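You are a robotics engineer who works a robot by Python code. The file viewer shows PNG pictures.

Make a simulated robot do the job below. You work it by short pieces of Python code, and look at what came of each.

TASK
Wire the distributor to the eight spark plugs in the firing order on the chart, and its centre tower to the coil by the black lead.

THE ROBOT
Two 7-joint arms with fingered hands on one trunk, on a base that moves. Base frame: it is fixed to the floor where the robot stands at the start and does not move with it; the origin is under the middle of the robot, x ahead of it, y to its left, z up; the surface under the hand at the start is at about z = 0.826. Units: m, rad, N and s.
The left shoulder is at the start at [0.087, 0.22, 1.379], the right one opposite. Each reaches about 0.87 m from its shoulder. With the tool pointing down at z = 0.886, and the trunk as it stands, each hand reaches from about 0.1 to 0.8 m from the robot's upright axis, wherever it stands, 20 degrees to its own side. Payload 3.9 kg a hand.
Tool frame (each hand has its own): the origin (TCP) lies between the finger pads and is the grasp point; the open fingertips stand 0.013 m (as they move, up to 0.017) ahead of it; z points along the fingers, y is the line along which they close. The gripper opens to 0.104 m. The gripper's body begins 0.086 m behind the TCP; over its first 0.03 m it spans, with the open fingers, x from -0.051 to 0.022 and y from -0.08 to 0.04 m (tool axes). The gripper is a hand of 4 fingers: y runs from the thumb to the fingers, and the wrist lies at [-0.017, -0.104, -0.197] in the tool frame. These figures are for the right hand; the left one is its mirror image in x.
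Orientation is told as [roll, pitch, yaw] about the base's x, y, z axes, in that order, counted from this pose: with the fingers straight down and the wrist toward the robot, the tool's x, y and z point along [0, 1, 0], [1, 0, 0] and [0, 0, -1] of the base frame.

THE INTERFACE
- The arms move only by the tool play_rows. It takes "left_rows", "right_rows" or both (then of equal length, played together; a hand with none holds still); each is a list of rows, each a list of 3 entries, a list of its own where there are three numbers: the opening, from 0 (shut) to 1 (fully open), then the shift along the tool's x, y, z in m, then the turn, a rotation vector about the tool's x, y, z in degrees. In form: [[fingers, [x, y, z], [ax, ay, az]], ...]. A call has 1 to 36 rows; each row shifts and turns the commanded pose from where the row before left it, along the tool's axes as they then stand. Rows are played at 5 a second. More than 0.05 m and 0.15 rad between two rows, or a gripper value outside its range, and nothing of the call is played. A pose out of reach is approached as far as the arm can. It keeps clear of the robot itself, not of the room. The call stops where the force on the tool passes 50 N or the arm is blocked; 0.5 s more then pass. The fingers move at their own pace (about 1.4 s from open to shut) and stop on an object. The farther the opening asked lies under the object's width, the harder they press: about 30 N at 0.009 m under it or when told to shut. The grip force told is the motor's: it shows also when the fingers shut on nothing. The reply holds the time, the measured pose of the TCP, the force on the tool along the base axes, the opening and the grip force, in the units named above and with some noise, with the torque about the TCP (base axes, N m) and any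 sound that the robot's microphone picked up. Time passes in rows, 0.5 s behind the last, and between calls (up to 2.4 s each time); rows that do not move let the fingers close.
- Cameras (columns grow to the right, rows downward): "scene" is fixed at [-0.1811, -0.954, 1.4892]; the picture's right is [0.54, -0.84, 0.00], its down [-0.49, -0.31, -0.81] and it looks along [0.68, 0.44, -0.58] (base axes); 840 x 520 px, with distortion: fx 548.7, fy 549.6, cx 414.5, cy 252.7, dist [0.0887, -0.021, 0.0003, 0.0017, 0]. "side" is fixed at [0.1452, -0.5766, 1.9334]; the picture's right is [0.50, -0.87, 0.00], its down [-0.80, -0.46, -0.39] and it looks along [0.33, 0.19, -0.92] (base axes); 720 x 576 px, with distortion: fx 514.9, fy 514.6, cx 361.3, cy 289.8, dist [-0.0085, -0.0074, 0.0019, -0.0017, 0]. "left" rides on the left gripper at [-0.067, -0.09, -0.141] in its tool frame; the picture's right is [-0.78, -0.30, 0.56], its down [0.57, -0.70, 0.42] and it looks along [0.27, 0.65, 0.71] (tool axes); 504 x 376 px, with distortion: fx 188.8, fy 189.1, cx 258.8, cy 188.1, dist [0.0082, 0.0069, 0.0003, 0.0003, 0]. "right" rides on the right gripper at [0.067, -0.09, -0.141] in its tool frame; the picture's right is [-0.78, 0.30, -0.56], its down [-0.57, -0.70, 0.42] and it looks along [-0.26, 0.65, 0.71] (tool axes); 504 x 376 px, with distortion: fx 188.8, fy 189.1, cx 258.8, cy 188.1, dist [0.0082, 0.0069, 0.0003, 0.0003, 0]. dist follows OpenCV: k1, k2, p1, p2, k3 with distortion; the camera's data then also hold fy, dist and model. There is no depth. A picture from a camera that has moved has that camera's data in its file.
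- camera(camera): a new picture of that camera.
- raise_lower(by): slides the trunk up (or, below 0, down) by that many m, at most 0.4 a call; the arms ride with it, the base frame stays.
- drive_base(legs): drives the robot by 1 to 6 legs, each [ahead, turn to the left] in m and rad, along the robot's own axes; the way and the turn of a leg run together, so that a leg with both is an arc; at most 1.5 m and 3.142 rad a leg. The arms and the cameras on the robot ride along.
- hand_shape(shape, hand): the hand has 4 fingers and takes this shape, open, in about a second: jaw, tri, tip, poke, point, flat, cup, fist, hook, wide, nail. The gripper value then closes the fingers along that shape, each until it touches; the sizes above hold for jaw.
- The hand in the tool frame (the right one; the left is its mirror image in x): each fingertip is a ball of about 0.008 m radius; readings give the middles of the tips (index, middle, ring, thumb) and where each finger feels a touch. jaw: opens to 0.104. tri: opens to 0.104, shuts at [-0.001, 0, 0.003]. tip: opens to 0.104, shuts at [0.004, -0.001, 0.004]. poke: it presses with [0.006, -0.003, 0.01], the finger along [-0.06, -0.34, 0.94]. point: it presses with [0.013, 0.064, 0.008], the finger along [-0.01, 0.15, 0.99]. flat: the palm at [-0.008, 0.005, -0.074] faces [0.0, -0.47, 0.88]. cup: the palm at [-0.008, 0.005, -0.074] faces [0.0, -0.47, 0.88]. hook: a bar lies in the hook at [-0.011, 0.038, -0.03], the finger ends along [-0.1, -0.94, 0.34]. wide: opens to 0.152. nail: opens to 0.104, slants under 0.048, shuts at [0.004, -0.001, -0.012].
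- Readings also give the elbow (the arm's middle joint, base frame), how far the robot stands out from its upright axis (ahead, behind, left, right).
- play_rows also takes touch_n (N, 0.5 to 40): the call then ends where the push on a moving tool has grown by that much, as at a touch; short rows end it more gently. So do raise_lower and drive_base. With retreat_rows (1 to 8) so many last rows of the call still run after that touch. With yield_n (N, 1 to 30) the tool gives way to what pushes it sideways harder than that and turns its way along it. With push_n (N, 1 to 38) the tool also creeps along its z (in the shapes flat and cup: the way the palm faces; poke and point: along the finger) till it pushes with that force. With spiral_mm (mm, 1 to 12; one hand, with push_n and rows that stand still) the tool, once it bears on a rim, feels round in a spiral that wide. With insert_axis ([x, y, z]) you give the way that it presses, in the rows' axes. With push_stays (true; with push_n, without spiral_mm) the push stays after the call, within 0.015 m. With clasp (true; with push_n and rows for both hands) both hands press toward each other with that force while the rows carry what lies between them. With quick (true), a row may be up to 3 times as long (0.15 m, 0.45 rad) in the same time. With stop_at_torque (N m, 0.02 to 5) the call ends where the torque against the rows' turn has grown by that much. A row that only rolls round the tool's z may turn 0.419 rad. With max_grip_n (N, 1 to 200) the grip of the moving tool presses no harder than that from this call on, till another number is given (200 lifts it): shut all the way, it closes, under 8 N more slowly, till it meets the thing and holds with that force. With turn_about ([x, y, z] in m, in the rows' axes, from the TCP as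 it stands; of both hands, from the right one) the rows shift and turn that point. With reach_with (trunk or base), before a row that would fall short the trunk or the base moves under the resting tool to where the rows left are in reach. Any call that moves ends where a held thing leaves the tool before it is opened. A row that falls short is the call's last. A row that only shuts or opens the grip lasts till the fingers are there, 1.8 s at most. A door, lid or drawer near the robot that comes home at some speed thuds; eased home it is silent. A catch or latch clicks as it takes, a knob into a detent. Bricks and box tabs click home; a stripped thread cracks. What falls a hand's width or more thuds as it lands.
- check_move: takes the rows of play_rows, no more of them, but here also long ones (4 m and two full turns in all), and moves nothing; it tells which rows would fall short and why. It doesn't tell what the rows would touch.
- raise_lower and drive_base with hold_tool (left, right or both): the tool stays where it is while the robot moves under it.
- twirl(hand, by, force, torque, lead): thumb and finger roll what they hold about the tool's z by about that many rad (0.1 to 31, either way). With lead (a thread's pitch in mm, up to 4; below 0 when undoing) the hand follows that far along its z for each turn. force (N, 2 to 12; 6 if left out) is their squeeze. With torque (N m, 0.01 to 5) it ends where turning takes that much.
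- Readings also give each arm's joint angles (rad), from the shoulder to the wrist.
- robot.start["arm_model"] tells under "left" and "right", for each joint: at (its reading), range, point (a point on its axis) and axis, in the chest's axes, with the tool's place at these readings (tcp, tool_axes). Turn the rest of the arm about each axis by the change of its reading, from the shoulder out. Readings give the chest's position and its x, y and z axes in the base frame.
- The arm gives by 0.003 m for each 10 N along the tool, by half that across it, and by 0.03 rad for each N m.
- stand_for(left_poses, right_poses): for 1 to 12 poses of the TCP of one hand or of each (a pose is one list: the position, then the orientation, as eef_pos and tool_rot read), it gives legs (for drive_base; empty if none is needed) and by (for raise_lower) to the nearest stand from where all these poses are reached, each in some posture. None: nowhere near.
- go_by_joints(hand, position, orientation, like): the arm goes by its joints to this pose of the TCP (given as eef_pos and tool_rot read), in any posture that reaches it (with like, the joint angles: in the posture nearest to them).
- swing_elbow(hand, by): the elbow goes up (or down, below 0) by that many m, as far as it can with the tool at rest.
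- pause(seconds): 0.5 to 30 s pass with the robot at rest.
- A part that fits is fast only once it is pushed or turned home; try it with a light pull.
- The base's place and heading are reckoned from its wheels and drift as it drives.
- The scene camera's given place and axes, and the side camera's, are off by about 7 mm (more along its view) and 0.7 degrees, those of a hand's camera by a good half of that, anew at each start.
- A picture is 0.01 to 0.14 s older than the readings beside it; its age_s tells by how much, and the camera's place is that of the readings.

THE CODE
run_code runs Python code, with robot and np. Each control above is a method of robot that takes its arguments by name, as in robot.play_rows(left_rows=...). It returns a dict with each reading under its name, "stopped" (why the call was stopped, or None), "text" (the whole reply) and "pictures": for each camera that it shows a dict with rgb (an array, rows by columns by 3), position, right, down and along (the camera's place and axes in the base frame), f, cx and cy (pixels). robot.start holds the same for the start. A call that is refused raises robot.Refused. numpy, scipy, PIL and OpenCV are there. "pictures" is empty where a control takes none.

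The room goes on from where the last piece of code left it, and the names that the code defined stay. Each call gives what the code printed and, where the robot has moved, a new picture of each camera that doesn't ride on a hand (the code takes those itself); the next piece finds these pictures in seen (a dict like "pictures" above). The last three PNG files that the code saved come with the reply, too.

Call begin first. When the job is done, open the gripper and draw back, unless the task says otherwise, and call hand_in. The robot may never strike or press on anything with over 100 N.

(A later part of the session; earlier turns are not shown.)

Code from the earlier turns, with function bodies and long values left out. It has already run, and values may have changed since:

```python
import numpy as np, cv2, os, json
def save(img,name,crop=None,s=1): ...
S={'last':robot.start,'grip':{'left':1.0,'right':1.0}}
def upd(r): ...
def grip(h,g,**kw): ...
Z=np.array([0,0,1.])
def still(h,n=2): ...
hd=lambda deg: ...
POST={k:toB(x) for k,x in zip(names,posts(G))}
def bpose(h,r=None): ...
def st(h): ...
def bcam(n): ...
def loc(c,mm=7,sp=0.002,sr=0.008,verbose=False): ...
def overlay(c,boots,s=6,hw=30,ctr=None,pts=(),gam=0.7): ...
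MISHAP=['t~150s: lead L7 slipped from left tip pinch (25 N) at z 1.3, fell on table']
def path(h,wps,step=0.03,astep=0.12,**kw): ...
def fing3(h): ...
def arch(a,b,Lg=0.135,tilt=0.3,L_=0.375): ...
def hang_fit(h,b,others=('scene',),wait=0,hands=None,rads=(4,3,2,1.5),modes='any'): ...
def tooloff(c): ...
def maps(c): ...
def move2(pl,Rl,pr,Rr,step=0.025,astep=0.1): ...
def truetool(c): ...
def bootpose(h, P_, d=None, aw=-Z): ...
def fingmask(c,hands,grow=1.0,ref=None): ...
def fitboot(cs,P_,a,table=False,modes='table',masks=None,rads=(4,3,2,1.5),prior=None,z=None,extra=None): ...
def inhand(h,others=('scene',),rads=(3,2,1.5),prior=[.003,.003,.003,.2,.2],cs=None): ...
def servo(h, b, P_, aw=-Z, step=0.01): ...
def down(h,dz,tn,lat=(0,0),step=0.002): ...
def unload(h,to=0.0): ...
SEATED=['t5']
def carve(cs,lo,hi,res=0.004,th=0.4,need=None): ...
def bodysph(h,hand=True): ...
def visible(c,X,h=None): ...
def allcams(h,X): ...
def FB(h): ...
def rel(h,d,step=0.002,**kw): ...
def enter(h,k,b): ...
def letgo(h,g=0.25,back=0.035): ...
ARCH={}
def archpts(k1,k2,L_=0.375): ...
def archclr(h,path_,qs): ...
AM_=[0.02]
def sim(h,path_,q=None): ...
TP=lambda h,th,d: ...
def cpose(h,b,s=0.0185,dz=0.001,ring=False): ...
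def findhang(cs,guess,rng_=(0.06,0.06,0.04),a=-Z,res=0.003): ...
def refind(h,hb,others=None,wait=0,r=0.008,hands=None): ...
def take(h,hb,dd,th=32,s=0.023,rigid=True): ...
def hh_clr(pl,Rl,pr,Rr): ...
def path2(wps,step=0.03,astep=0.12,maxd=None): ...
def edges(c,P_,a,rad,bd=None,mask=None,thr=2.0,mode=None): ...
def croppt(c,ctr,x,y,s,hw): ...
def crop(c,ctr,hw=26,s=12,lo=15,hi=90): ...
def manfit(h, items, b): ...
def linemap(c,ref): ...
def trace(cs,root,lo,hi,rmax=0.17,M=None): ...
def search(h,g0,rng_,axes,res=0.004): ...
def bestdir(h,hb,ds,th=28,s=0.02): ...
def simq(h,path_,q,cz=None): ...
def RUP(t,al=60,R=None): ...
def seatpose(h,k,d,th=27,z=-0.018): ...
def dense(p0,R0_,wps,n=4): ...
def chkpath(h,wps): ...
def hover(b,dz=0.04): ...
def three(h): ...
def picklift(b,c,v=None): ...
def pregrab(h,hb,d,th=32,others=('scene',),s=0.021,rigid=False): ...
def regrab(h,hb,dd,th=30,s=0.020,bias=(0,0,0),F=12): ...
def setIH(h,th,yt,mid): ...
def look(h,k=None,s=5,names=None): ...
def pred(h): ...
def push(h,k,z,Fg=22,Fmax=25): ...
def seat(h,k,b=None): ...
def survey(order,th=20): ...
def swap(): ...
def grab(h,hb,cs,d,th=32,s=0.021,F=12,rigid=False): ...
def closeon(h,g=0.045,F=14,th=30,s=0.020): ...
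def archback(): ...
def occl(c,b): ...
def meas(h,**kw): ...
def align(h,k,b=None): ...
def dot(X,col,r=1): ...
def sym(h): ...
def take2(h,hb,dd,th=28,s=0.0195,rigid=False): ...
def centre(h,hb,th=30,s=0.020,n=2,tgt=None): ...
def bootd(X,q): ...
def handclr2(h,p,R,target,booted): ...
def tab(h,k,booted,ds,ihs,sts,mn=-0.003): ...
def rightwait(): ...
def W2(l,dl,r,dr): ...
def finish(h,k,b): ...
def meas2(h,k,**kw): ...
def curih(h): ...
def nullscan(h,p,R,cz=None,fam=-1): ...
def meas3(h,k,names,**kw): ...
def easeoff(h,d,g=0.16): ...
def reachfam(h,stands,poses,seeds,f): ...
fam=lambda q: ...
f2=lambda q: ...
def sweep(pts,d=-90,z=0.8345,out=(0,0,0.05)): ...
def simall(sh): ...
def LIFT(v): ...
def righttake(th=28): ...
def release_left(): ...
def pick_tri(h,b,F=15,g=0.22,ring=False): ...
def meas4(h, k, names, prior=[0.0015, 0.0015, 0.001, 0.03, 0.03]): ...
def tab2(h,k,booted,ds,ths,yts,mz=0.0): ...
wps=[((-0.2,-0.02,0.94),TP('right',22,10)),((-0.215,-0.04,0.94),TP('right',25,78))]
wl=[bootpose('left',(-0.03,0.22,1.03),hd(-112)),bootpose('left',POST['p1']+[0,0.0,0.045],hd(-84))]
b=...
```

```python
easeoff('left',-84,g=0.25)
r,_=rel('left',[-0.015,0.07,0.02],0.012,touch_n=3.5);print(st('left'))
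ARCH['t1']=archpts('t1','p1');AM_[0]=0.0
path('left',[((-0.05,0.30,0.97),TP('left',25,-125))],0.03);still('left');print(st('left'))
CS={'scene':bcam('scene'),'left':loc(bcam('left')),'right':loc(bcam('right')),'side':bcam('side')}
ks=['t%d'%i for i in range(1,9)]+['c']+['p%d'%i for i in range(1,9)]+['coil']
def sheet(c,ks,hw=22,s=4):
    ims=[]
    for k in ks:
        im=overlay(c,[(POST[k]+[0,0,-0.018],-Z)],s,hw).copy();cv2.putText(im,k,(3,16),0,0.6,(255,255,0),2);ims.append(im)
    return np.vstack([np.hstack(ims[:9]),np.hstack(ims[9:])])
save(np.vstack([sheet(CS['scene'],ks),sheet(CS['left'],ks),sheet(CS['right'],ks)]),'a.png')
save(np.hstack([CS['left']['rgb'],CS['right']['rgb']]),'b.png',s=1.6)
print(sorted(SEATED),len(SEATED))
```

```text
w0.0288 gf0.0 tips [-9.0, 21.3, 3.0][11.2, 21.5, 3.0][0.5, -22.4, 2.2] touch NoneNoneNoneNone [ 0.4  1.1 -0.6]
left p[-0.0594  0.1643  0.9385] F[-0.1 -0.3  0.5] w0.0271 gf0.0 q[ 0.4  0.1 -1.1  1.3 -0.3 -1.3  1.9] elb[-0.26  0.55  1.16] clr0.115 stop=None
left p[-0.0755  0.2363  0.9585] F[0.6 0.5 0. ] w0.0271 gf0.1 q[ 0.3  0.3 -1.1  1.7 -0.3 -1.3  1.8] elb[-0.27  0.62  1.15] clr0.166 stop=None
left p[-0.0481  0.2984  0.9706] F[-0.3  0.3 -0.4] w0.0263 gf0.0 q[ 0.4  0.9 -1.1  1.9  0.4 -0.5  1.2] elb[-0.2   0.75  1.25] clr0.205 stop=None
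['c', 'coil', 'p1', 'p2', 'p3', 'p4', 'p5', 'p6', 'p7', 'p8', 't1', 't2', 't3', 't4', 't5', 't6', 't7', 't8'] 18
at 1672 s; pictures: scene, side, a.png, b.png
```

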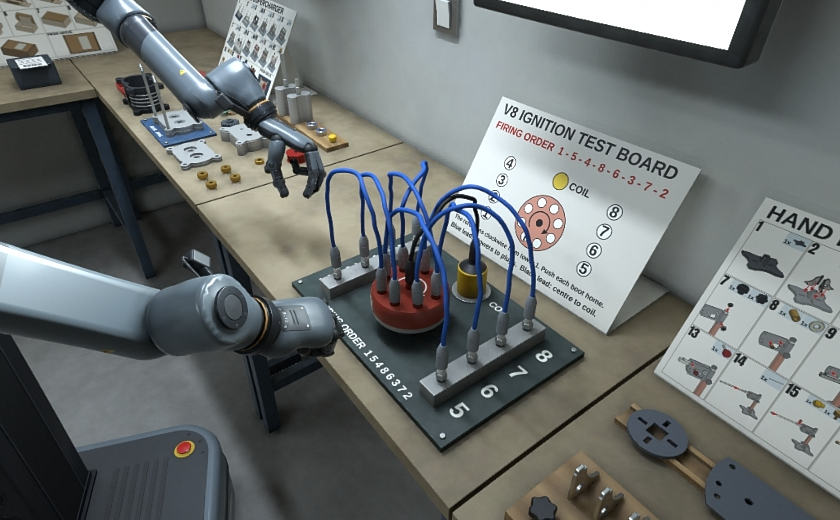

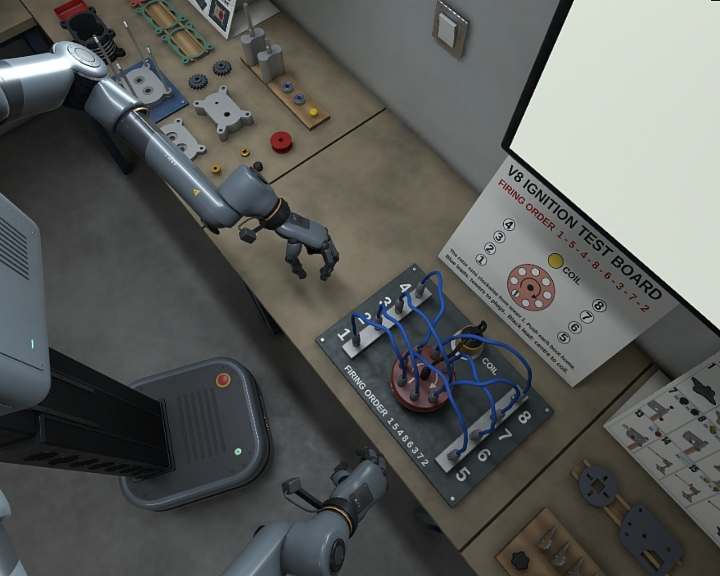

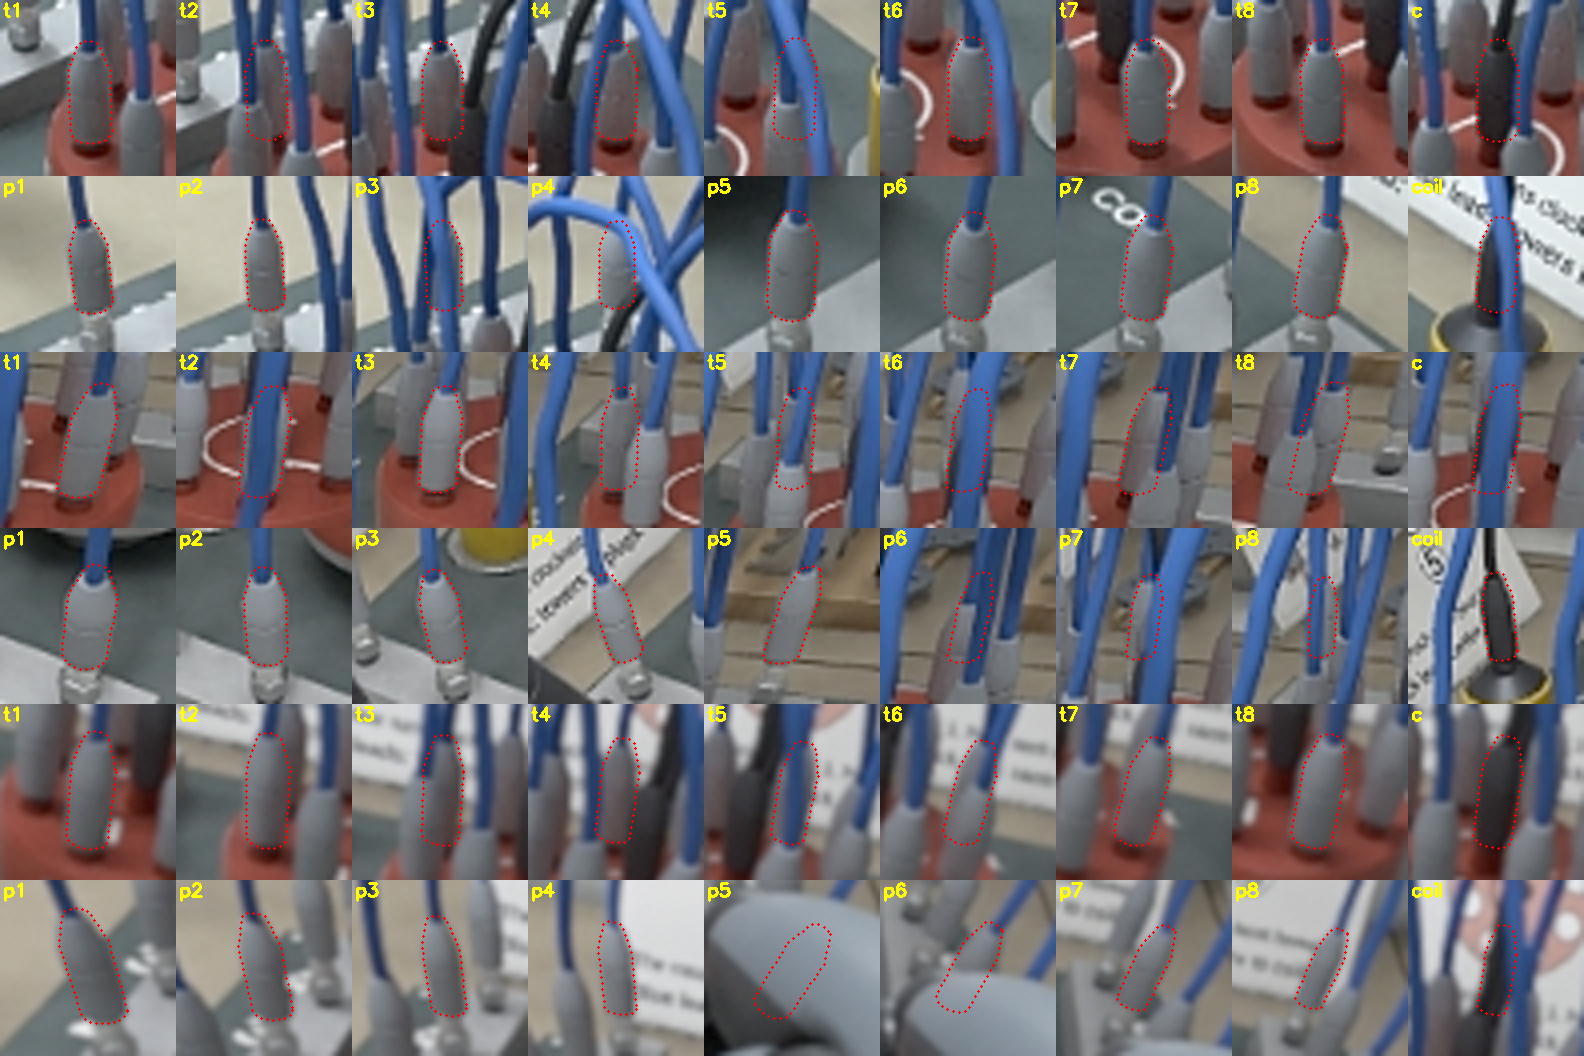

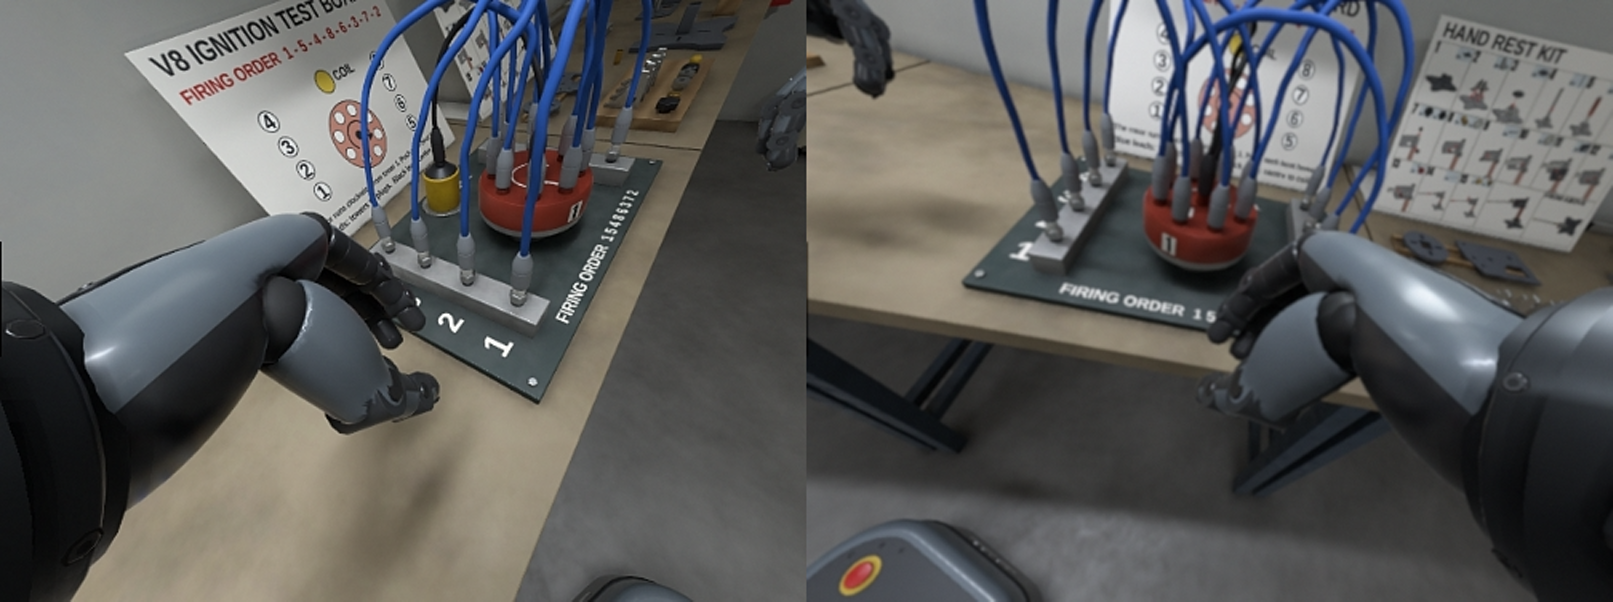

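```python
path('left',[((-0.12,0.42,1.08),TP('left',15,-100))],0.03);grip('left',1.0)
wps=[((-0.24,-0.06,1.06),TP('right',25,70))];print(chkpath('right',wps)[:60]);path('right',wps,0.03);grip('right',1.0)
upd(robot.pause(seconds=3));print(S['last']['text'][-300:]);print(st('left'));print(st('right'))
sc,sd=bcam('scene'),bcam('side');cl,cr=loc(bcam('left')),loc(bcam('right'))
P0=robot.start['pictures'];print(P0.keys())
save(np.hstack([cv2.resize(sd['rgb'][250:520,300:570],None,fx=3,fy=3,interpolation=cv2.INTER_CUBIC),cv2.resize(sc['rgb'][140:410,300:570],None,fx=3,fy=3,interpolation=cv2.INTER_CUBIC)]),'a.png')
save(np.vstack([np.hstack([P0['scene']['rgb'],sc['rgb']]),np.hstack([np.pad(P0['side']['rgb'],((0,0),(60,60),(0,0))),np.pad(sd['rgb'],((0,0),(60,60),(0,0)))])]),'b.png')
save(np.vstack([sheet(sd,ks,16,5),sheet(cr,ks,16,5),sheet(cl,ks,16,5)]),'c.png');print(MISHAP)
```

```text
every row is in reach
right fingertips at the last pose, as 
ight_elbow: [-0.2134, -0.4265, 1.4553]
trunk travel left (down, up): [-0.873, 0.067]
robot x, y, heading: [0.0521, 0.0173, -0.735]
stands out: [0.541, 0.239, 0.483, 0.578]
chest position: [0.0506, 0.0183, 1.4193]
chest axes: [[0.7417, -0.6708, -0.0001], [0.6708, 0.7417, 0.0001], [0.0, -0.0001, 1.0]]
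left p[-0.1217  0.4181  1.0803] F[-0.1 -0.1  0.1] w0.1012 gf0.1 q[-0.3  0.8 -0.6  2.5 -0.1 -1.2  1.2] elb[-0.39  0.8   1.2 ] clr0.306 stop=None
right p[-0.2408 -0.0602  1.0596] F[ 0.1 -1.   0.3] w0.0945 gf0.1 q[ 0.2  1.8 -1.   2.1  0.6 -0.   1.4] elb[-0.64 -0.09  1.45] clr0.315 stop=None
dict_keys(['scene', 'right', 'left', 'side'])
['t~150s: lead L7 slipped from left tip pinch (25 N) at z 1.3, fell on table', 't~238s: lead L6 slipped from left tip pinch (8 N) at z 1.26, fell on table', 't~518s: black lead coil boot slipped out of left fingertips; stayed resting in the hand', 'L5 boot slipped from left fingers during swap; lead stayed held by right hand']
at 1689 s; pictures: scene, side, a.png, b.png, c.png
```

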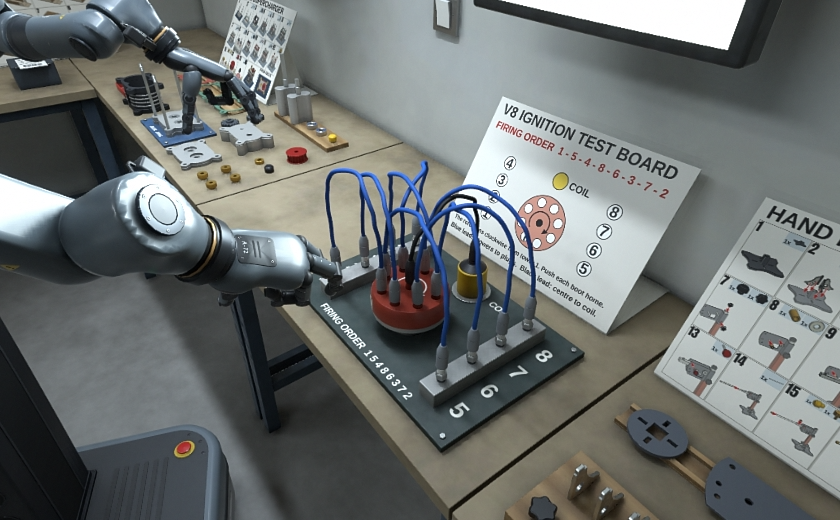

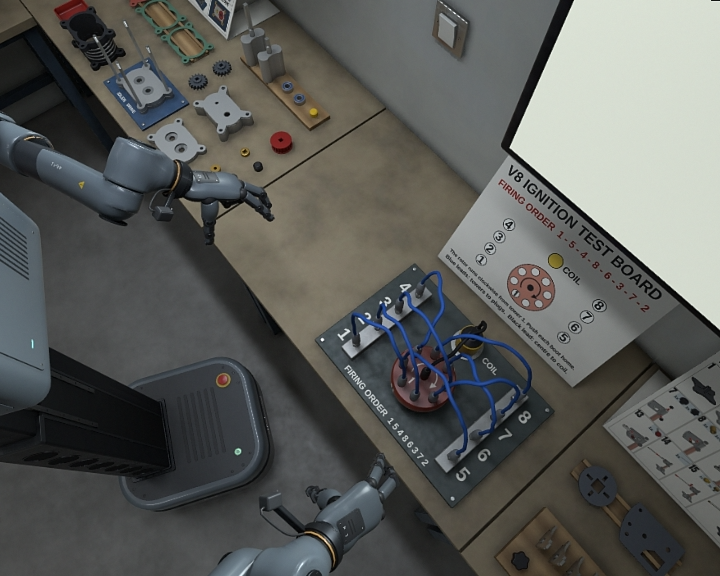

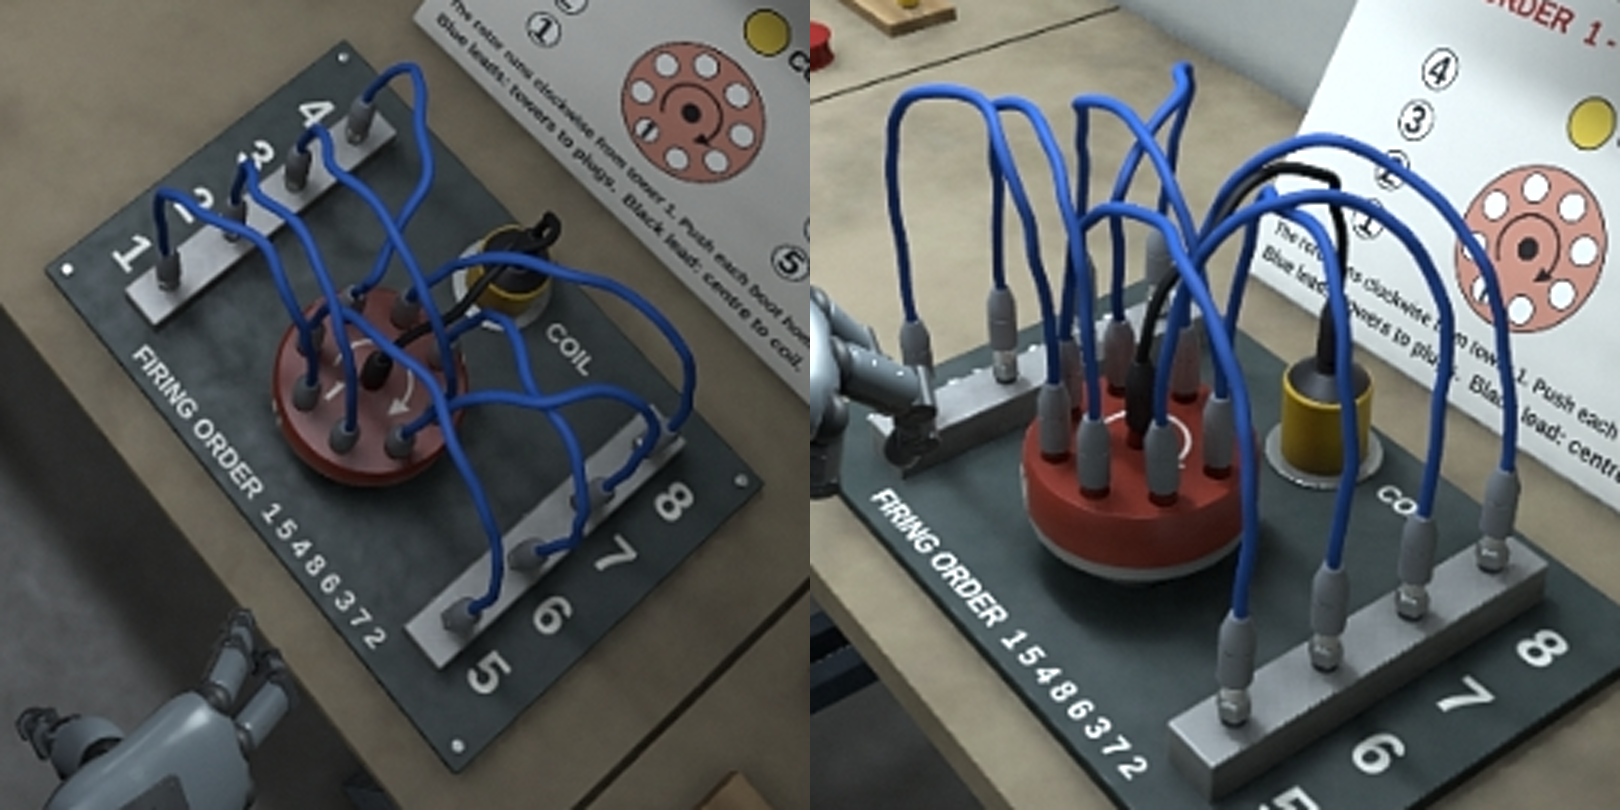

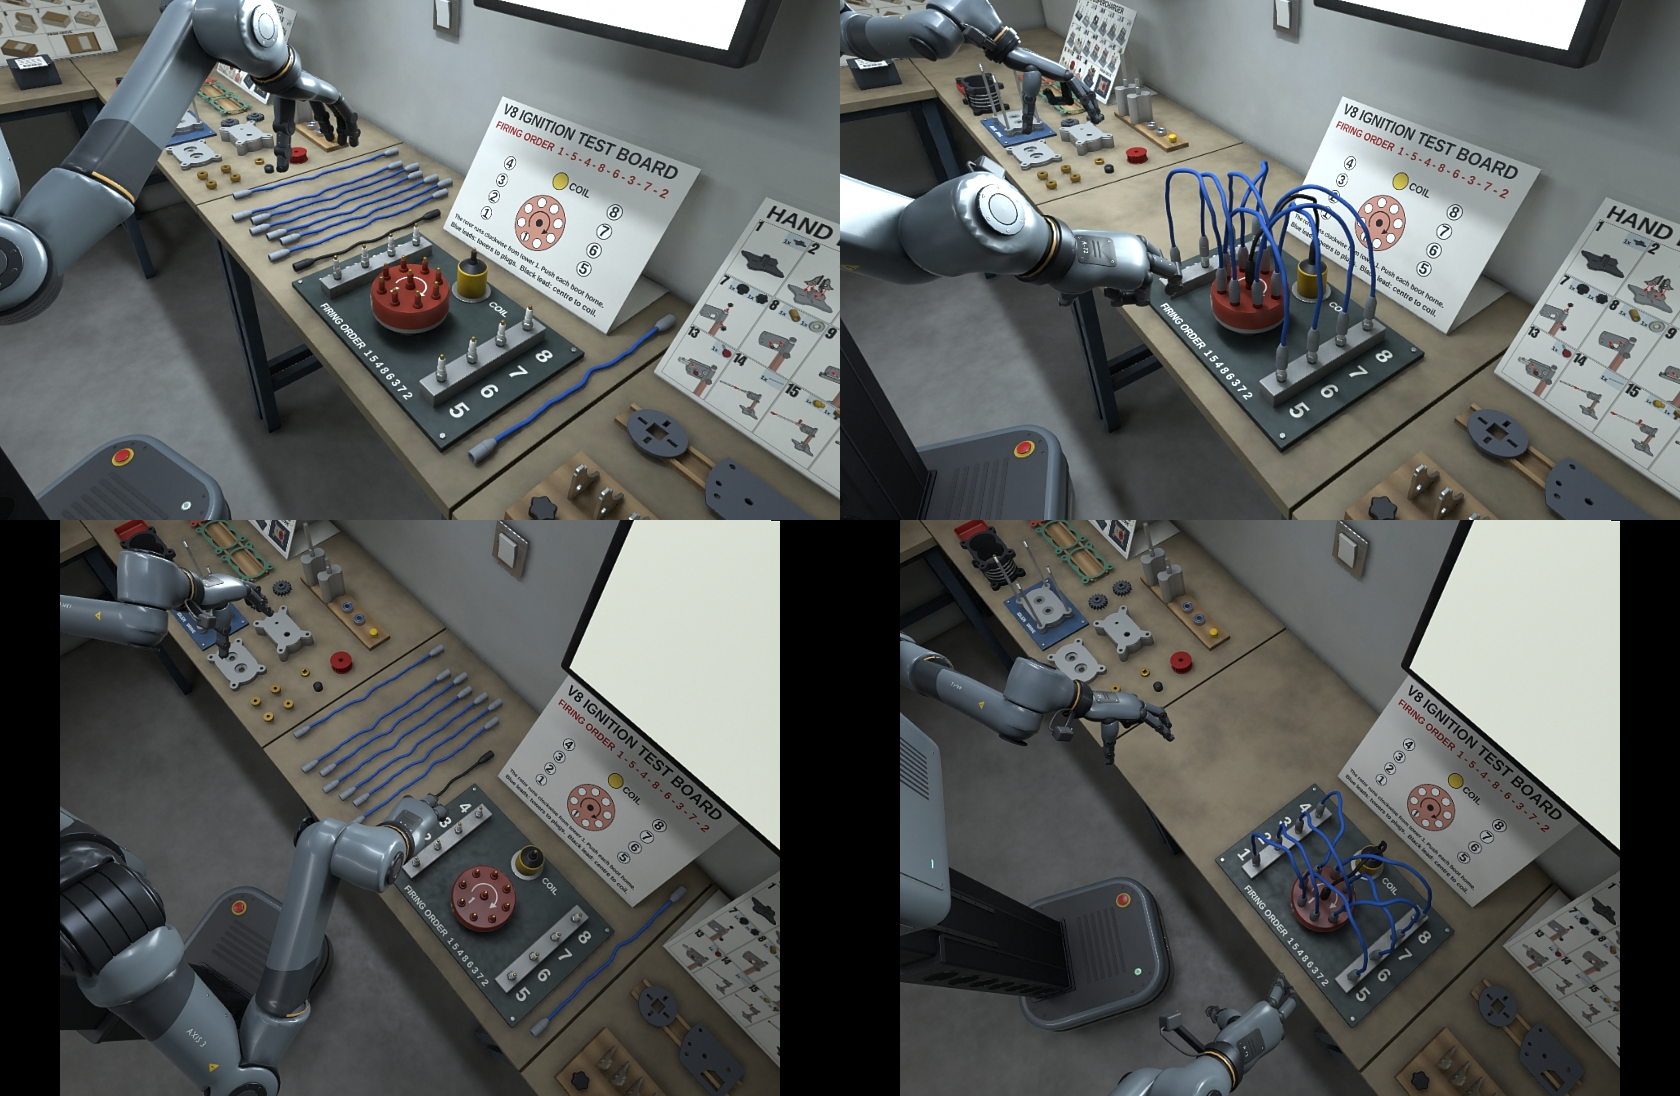

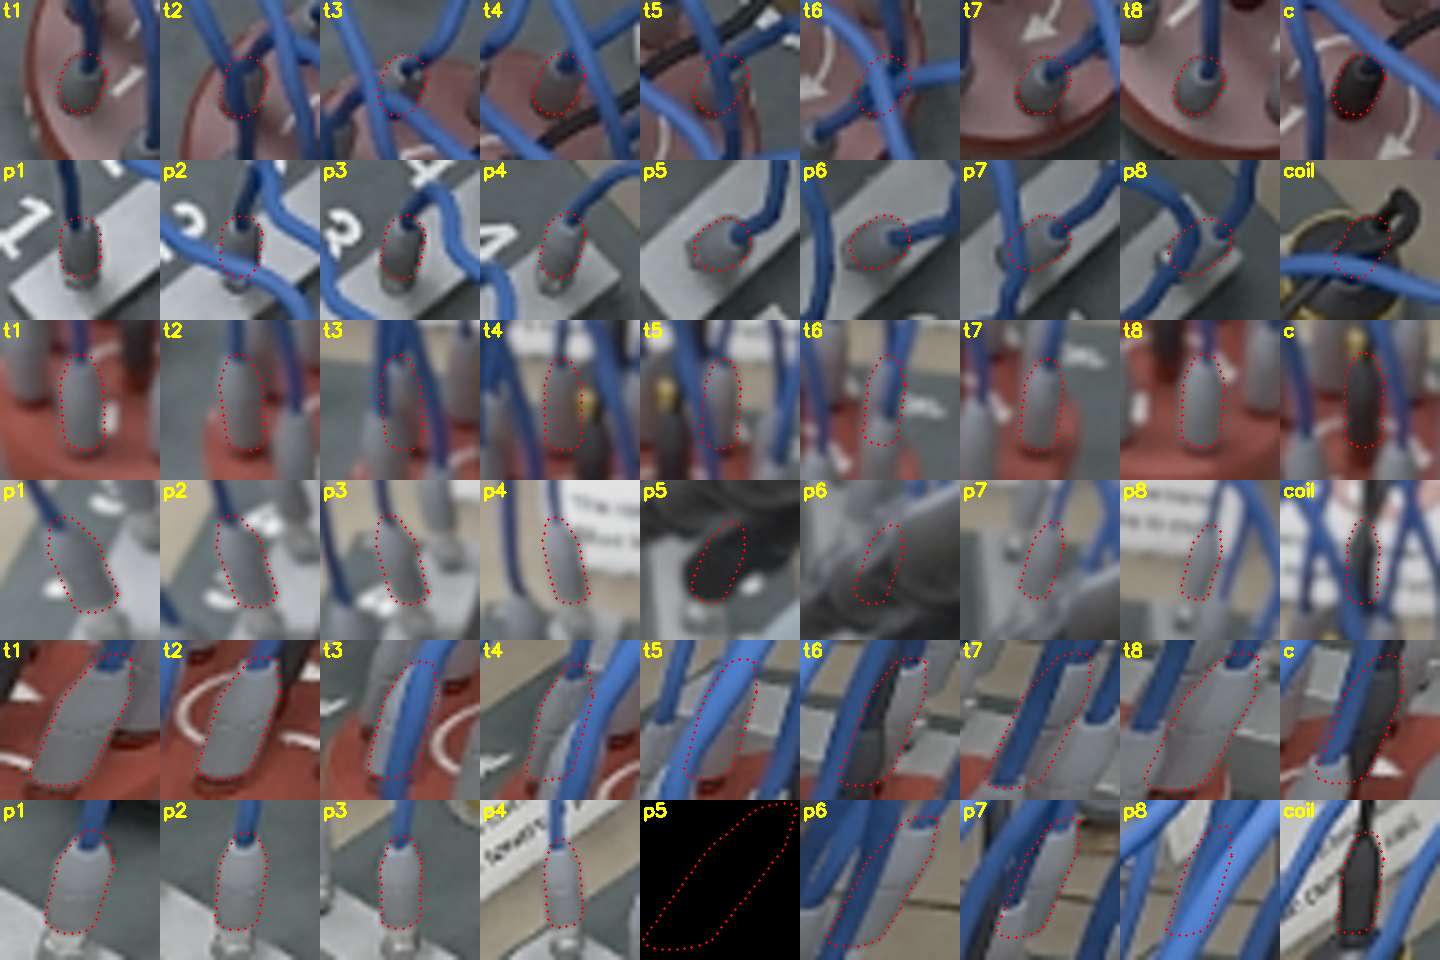

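Request:
hand_in()

```text
Handed in.
```

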